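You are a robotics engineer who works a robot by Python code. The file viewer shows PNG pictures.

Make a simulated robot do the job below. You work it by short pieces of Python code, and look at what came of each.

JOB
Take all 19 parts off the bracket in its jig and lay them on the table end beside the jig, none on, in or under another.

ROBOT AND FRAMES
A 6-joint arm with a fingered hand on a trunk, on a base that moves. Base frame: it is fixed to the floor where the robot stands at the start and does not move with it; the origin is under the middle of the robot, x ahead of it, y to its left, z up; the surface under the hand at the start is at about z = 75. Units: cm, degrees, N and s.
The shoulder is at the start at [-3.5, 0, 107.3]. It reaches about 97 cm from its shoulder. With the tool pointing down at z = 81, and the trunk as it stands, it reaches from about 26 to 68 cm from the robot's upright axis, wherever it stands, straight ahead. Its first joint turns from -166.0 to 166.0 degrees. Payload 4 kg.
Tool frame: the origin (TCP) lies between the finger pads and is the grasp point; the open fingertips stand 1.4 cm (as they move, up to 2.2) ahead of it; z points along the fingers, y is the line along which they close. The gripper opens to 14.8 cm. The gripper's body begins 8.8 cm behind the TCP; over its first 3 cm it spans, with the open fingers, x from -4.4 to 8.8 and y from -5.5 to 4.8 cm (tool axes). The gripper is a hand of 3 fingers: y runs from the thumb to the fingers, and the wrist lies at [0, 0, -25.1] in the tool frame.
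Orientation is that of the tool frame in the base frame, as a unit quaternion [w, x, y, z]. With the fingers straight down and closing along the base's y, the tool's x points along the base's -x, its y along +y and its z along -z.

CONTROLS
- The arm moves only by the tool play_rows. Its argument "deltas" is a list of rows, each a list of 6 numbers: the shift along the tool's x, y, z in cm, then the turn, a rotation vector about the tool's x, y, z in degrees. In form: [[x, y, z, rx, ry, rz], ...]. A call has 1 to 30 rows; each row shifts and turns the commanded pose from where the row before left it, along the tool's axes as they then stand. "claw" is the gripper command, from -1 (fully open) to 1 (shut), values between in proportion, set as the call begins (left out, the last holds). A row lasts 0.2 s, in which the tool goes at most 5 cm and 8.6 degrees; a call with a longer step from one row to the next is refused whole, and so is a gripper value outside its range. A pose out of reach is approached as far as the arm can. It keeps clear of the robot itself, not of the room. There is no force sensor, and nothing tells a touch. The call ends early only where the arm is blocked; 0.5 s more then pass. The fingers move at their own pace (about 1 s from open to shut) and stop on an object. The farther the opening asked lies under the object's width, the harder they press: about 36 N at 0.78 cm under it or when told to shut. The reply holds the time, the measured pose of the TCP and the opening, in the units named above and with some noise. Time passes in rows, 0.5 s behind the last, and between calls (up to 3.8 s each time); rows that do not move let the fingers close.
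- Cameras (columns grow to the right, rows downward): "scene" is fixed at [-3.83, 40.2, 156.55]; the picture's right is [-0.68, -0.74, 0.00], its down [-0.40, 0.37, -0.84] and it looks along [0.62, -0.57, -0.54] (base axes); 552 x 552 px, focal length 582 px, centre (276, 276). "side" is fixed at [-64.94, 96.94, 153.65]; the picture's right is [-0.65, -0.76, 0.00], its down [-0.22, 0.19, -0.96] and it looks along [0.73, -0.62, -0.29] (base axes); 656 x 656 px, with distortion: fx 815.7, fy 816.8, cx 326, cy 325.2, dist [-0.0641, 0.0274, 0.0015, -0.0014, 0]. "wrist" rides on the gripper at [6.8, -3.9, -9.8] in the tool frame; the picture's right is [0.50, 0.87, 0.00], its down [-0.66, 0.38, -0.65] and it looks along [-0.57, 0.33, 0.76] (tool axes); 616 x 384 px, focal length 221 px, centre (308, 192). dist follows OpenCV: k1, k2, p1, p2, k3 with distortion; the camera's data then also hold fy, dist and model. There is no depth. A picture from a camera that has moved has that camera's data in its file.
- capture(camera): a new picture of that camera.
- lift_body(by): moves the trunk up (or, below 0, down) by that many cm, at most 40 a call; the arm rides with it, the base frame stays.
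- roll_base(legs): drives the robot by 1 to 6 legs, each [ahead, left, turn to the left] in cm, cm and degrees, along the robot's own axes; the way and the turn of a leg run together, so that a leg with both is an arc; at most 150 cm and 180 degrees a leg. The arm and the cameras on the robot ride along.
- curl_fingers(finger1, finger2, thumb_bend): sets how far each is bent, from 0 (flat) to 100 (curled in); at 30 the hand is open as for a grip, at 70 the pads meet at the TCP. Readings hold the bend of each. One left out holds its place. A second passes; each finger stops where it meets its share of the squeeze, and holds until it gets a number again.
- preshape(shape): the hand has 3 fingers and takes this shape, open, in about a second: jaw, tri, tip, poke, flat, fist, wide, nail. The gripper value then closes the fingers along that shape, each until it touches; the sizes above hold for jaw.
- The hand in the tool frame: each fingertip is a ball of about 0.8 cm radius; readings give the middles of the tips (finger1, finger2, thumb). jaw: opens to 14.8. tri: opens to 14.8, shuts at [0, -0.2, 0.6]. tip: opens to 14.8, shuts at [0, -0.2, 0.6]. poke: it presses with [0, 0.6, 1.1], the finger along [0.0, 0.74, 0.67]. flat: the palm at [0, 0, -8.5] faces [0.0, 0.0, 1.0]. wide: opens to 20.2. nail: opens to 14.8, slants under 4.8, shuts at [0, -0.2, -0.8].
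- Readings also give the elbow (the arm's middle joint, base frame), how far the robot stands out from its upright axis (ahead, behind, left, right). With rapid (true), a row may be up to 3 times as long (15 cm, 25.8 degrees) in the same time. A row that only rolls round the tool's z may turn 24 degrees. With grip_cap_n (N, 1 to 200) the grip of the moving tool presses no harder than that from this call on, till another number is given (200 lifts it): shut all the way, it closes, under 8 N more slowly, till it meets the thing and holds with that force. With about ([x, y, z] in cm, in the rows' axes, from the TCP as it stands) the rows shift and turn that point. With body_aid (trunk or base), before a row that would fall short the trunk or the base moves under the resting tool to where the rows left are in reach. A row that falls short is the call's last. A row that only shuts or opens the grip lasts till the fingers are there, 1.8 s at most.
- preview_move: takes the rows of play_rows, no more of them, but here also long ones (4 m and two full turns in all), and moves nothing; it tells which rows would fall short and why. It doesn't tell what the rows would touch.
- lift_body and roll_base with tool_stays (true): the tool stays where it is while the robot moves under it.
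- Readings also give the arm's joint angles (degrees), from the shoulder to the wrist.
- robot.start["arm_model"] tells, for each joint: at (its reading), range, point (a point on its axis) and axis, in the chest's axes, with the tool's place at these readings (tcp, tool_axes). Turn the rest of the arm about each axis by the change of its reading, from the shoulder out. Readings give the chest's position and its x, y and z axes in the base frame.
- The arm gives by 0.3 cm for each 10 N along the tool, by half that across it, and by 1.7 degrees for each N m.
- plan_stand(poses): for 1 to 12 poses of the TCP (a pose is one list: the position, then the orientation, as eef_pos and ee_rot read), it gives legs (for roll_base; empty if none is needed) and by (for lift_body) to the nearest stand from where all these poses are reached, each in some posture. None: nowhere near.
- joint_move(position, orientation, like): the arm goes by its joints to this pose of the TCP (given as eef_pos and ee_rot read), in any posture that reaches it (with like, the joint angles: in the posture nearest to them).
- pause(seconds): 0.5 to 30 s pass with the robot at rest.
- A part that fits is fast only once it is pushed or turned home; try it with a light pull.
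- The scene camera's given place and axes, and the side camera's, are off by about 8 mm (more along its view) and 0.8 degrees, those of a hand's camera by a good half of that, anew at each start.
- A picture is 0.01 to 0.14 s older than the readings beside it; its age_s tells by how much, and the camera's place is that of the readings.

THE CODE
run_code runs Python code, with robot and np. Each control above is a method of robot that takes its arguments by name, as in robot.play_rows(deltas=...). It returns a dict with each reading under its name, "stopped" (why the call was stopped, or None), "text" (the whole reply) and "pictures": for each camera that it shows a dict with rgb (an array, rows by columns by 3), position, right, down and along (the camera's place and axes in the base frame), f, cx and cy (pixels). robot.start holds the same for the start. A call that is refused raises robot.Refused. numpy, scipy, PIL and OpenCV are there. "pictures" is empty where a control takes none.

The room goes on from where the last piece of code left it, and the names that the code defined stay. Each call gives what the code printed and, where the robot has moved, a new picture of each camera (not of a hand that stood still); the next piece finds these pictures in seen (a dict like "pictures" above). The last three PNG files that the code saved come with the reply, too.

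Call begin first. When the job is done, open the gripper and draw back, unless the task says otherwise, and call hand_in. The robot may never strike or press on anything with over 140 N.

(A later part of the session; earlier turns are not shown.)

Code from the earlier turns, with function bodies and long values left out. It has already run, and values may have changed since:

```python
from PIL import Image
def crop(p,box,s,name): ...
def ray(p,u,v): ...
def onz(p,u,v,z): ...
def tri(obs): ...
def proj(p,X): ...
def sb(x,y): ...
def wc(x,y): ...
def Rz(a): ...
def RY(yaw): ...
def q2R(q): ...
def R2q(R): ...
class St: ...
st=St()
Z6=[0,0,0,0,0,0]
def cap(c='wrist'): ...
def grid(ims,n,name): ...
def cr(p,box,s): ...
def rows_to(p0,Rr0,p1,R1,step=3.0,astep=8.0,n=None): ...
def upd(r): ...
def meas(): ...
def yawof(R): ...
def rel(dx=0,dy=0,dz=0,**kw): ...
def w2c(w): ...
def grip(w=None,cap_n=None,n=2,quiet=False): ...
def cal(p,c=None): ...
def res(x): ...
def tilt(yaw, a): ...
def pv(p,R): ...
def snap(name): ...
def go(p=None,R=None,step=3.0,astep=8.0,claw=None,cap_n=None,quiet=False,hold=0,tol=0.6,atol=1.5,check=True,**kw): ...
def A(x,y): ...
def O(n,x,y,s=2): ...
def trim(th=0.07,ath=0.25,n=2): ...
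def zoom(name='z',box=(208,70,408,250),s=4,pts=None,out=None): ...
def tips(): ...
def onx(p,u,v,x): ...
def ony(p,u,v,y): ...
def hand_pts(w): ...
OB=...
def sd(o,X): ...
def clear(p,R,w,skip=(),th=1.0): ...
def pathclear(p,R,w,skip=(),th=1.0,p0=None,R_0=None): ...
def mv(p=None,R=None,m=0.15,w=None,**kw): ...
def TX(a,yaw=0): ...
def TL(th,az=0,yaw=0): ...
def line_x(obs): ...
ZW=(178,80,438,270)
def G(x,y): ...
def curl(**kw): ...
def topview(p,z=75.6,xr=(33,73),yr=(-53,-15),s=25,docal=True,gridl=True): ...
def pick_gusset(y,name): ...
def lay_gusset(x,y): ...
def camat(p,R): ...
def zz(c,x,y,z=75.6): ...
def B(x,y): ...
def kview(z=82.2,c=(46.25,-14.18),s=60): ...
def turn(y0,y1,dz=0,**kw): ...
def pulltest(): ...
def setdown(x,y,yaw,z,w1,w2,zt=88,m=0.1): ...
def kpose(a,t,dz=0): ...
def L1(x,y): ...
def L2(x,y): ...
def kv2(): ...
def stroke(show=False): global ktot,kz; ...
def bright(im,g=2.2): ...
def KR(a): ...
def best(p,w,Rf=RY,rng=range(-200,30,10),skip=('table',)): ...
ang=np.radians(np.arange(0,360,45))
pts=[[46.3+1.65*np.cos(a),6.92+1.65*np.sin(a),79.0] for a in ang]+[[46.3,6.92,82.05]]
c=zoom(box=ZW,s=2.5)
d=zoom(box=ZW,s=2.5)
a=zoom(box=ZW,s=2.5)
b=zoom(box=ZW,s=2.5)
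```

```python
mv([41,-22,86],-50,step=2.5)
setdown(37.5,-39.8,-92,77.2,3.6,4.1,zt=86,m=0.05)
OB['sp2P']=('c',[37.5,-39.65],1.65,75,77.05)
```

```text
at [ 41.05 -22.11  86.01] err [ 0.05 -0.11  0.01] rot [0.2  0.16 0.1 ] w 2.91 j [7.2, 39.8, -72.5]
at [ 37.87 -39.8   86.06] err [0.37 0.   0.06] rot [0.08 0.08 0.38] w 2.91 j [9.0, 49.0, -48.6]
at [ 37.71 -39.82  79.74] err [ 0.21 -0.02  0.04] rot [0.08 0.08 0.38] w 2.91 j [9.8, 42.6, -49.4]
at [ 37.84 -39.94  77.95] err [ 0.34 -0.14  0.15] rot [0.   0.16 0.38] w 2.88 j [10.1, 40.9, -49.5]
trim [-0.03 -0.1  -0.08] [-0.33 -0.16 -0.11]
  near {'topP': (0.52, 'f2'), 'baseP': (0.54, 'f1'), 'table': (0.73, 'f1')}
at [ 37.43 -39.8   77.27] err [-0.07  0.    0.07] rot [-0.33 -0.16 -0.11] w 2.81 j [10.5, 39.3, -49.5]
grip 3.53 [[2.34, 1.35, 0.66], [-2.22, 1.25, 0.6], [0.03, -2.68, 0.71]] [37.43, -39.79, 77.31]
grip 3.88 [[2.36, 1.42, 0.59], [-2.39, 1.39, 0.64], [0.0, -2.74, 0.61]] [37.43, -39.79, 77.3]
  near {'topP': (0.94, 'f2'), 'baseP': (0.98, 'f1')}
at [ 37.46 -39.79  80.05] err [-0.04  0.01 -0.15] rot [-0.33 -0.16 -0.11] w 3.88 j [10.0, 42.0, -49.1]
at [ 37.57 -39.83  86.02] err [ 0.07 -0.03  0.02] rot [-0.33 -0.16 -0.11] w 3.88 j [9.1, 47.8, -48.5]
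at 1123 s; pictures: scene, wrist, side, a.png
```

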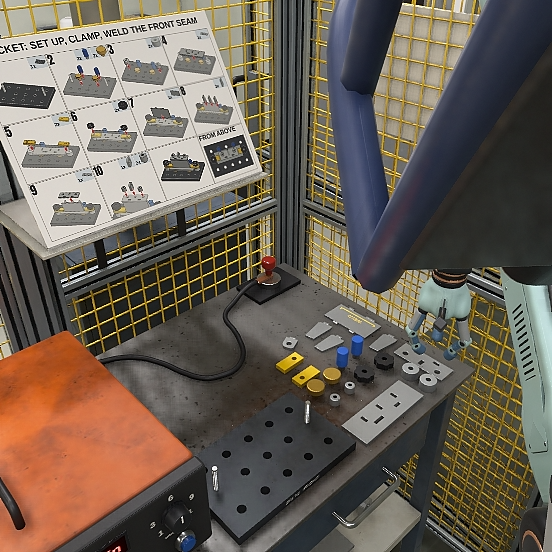

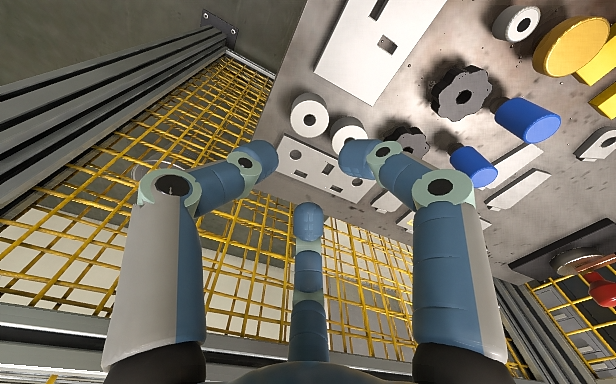

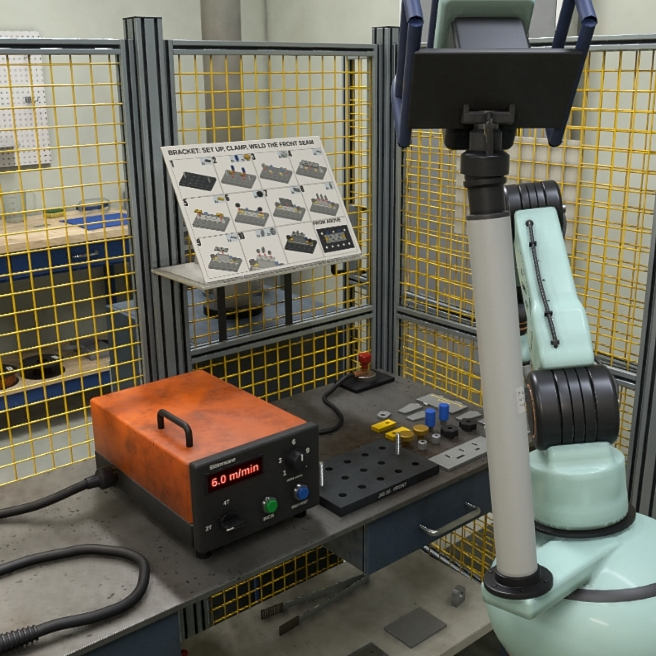

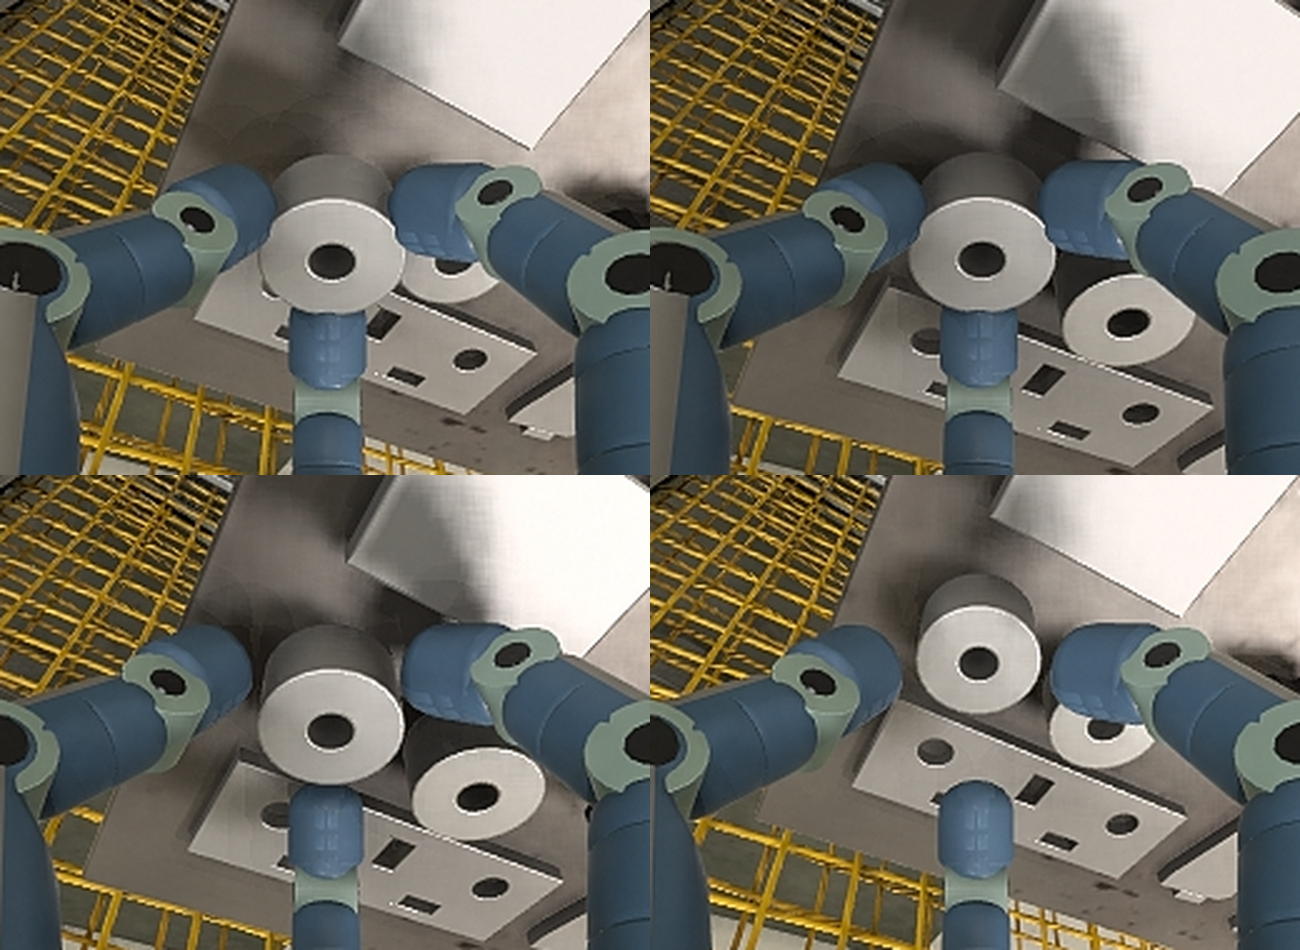

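```python
mv([42,-34,92],-60)
grip(14,n=4)
mv([46,-33,92],-30);p1=snap('f1')
mv([58,-33,90],-30);p2=snap('f2')
Image.fromarray(topview(p1,z=75.7,xr=(32,72),yr=(-53,-15),s=26)).save('a.png')
Image.fromarray(topview(p2,z=75.7,xr=(42,74),yr=(-53,-15),s=26)).save('b.png')
```

```text
at [ 41.97 -33.99  92.07] err [-0.03  0.01  0.07] rot [-0.36  0.07 -0.  ] w 3.88 j [7.0, 54.5, -71.7]
grip 13.98 [[6.68, 3.85, 0.53], [-6.83, 3.89, 0.6], [-0.03, -7.82, 0.61]] [41.98, -34.01, 92.02]
at [ 45.99 -32.88  91.99] err [-0.01  0.12 -0.01] rot [-0.19  0.17 -0.27] w 13.98 j [6.3, 58.1, -97.6]
at [ 58.   -33.02  90.13] err [ 0.   -0.02  0.13] rot [-0.27  0.31 -0.49] w 13.98 j [4.6, 76.0, -89.3]
at 1129 s; pictures: scene, wrist, side, a.png, b.png
```

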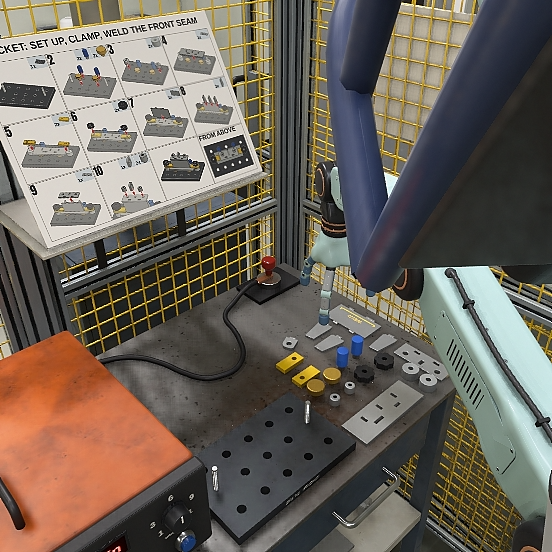

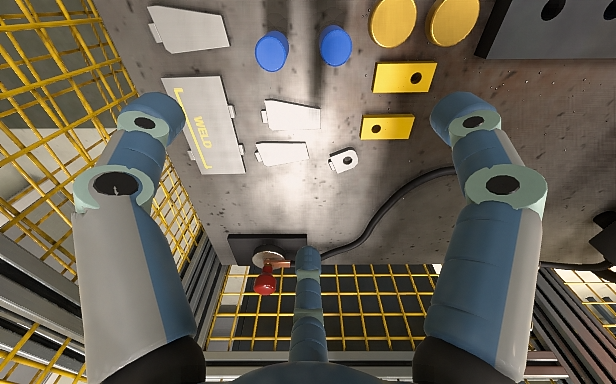

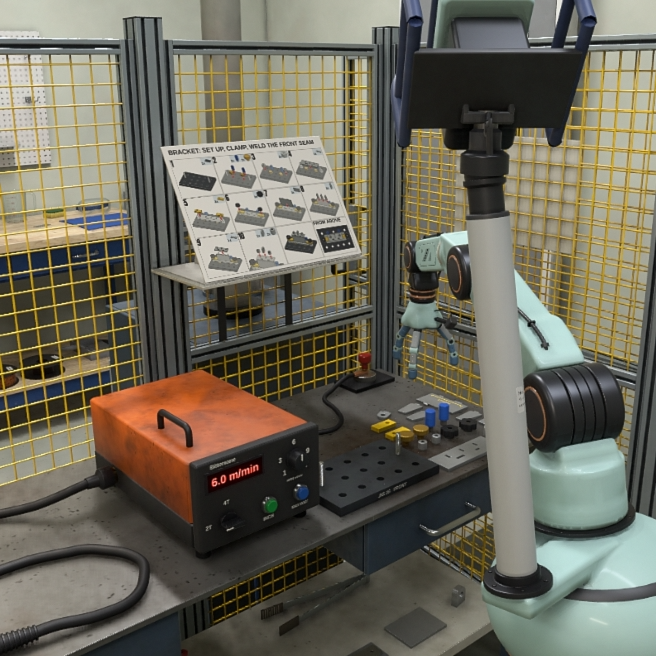

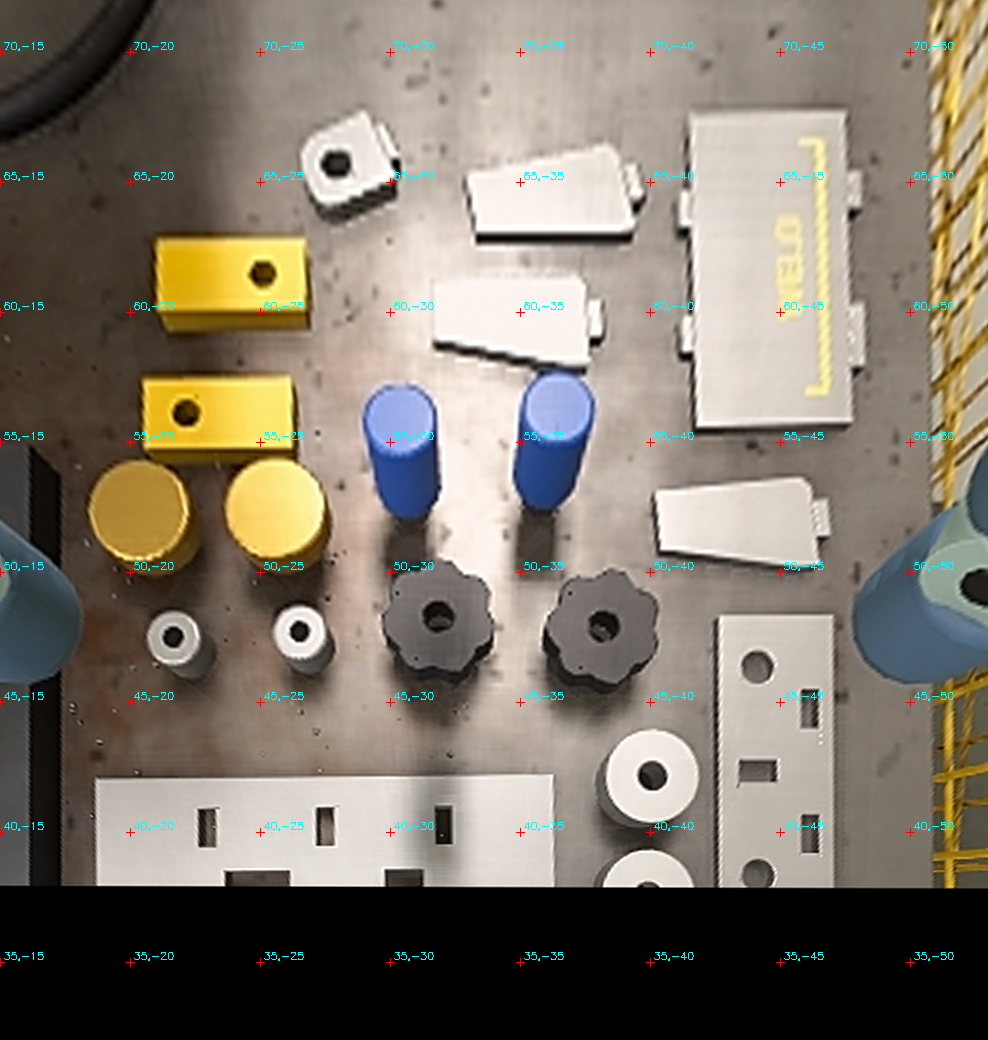

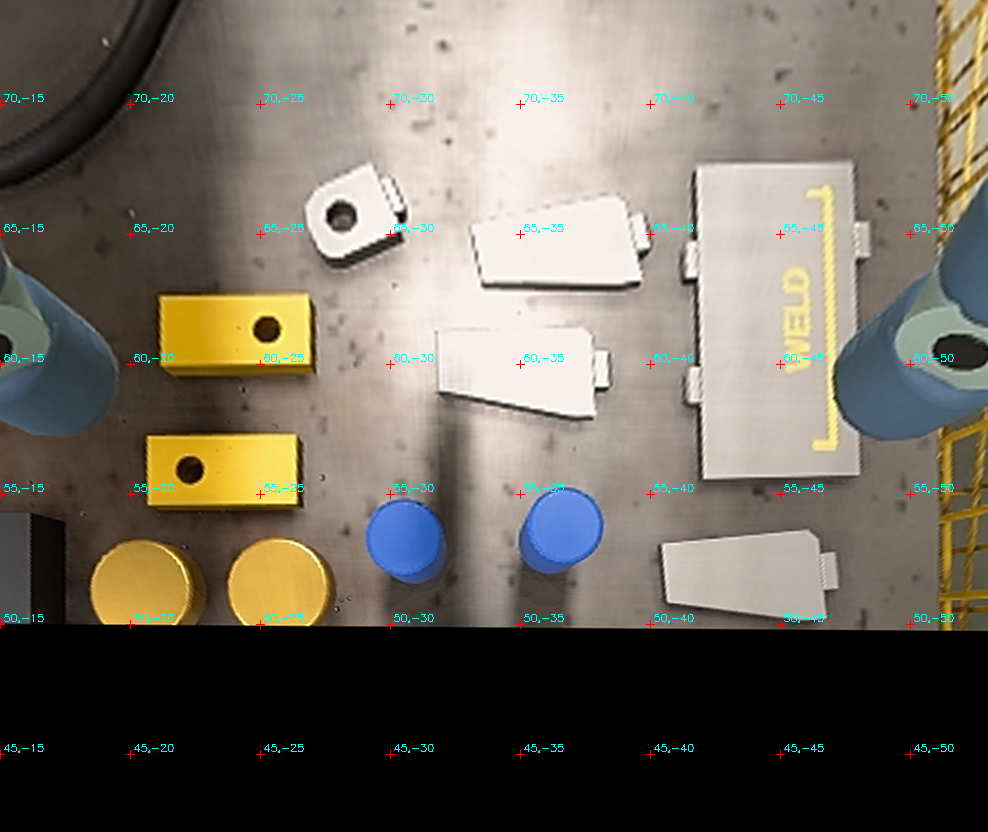

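```python
mv([46,-28,97],-30)
upd(robot.play_rows(deltas=[Z6]*2,claw=-1))
mv([38,-28,100],-30)
robot.pause(seconds=8)
p=snap('f3')
Image.fromarray(topview(p,z=75.7,xr=(32,72),yr=(-53,12),s=18)).save('a.png')
s=dict(robot.capture(camera='scene')['pictures']['scene'])
Image.fromarray(cr(s,(190,270,480,550),4)).save('b.png')
```

```text
at [ 45.94 -27.99  97.03] err [-0.06  0.01  0.03] rot [-0.28 -0.16 -0.49] w 13.98 j [5.5, 60.7, -92.9]
at [ 38.06 -28.    99.86] err [ 0.06  0.   -0.14] rot [-0.28 -0.16 -0.49] w 14.72 j [6.6, 58.2, -98.9]
at 1140 s; pictures: scene, wrist, side, a.png, b.png
```

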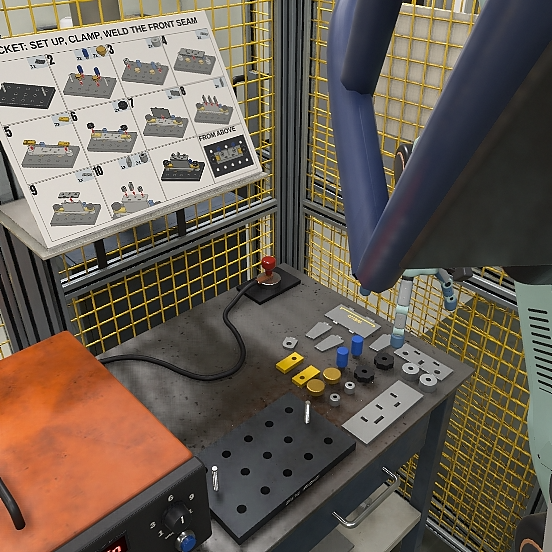

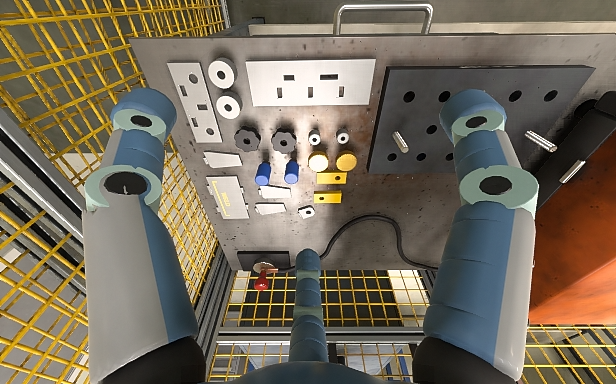

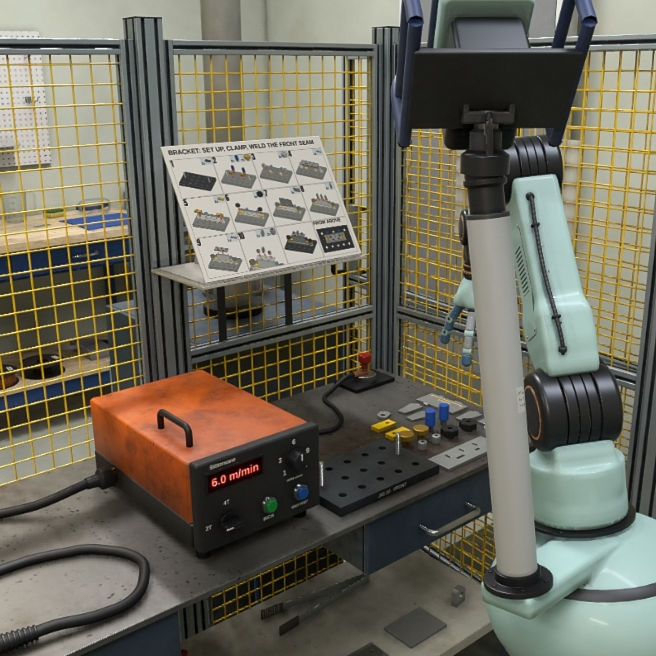

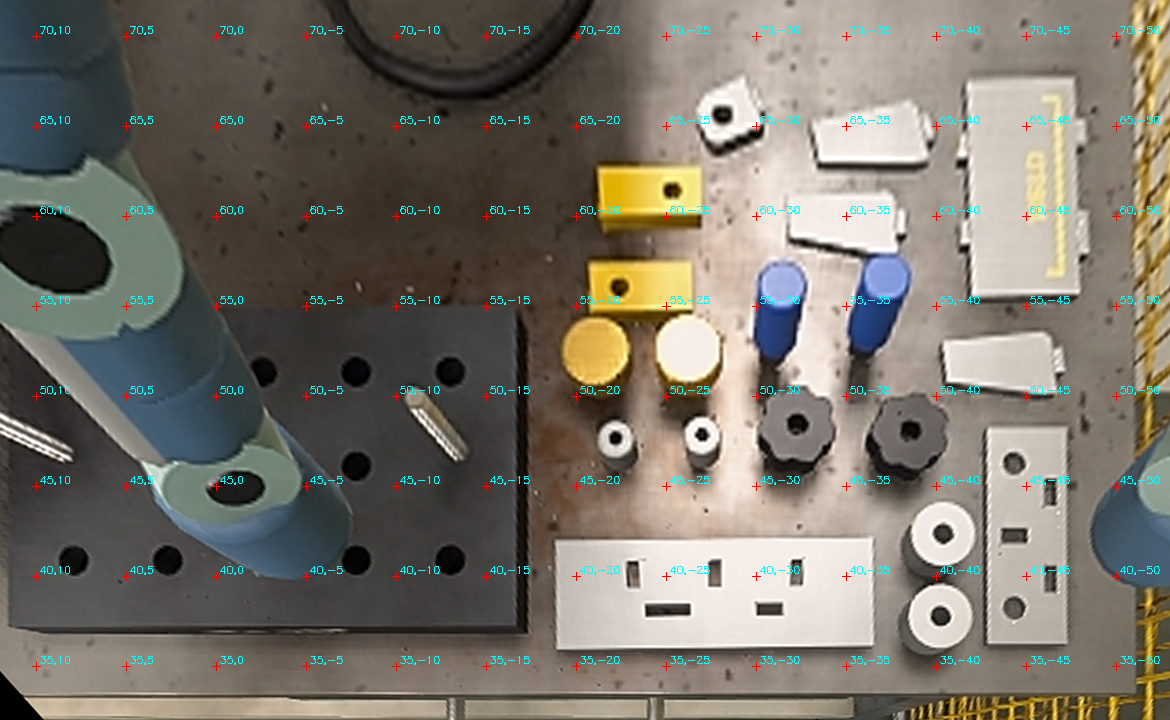

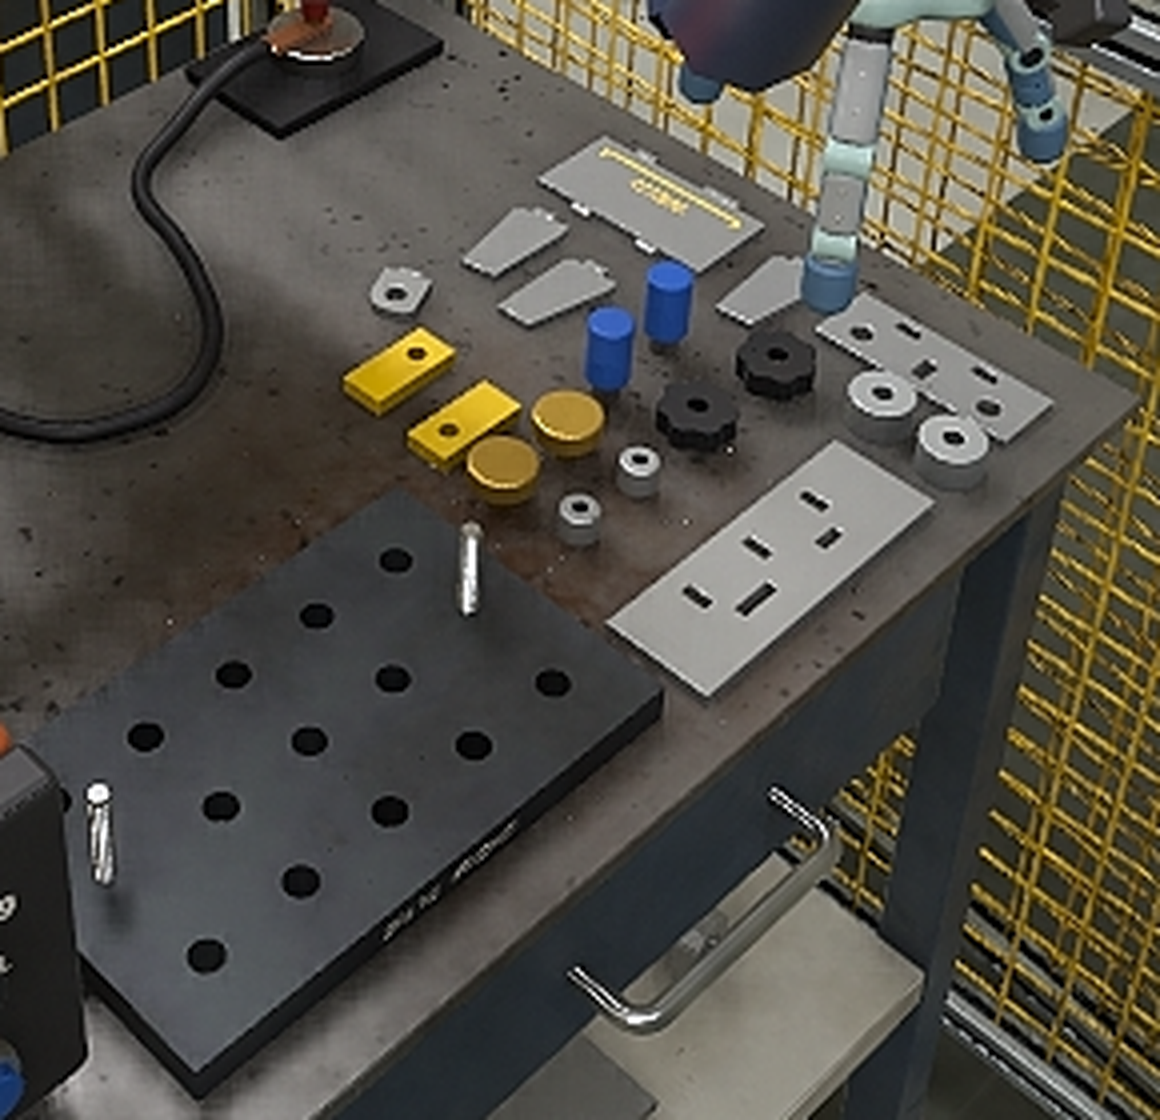

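Request:
hand_in()

```text
Handed in.
```

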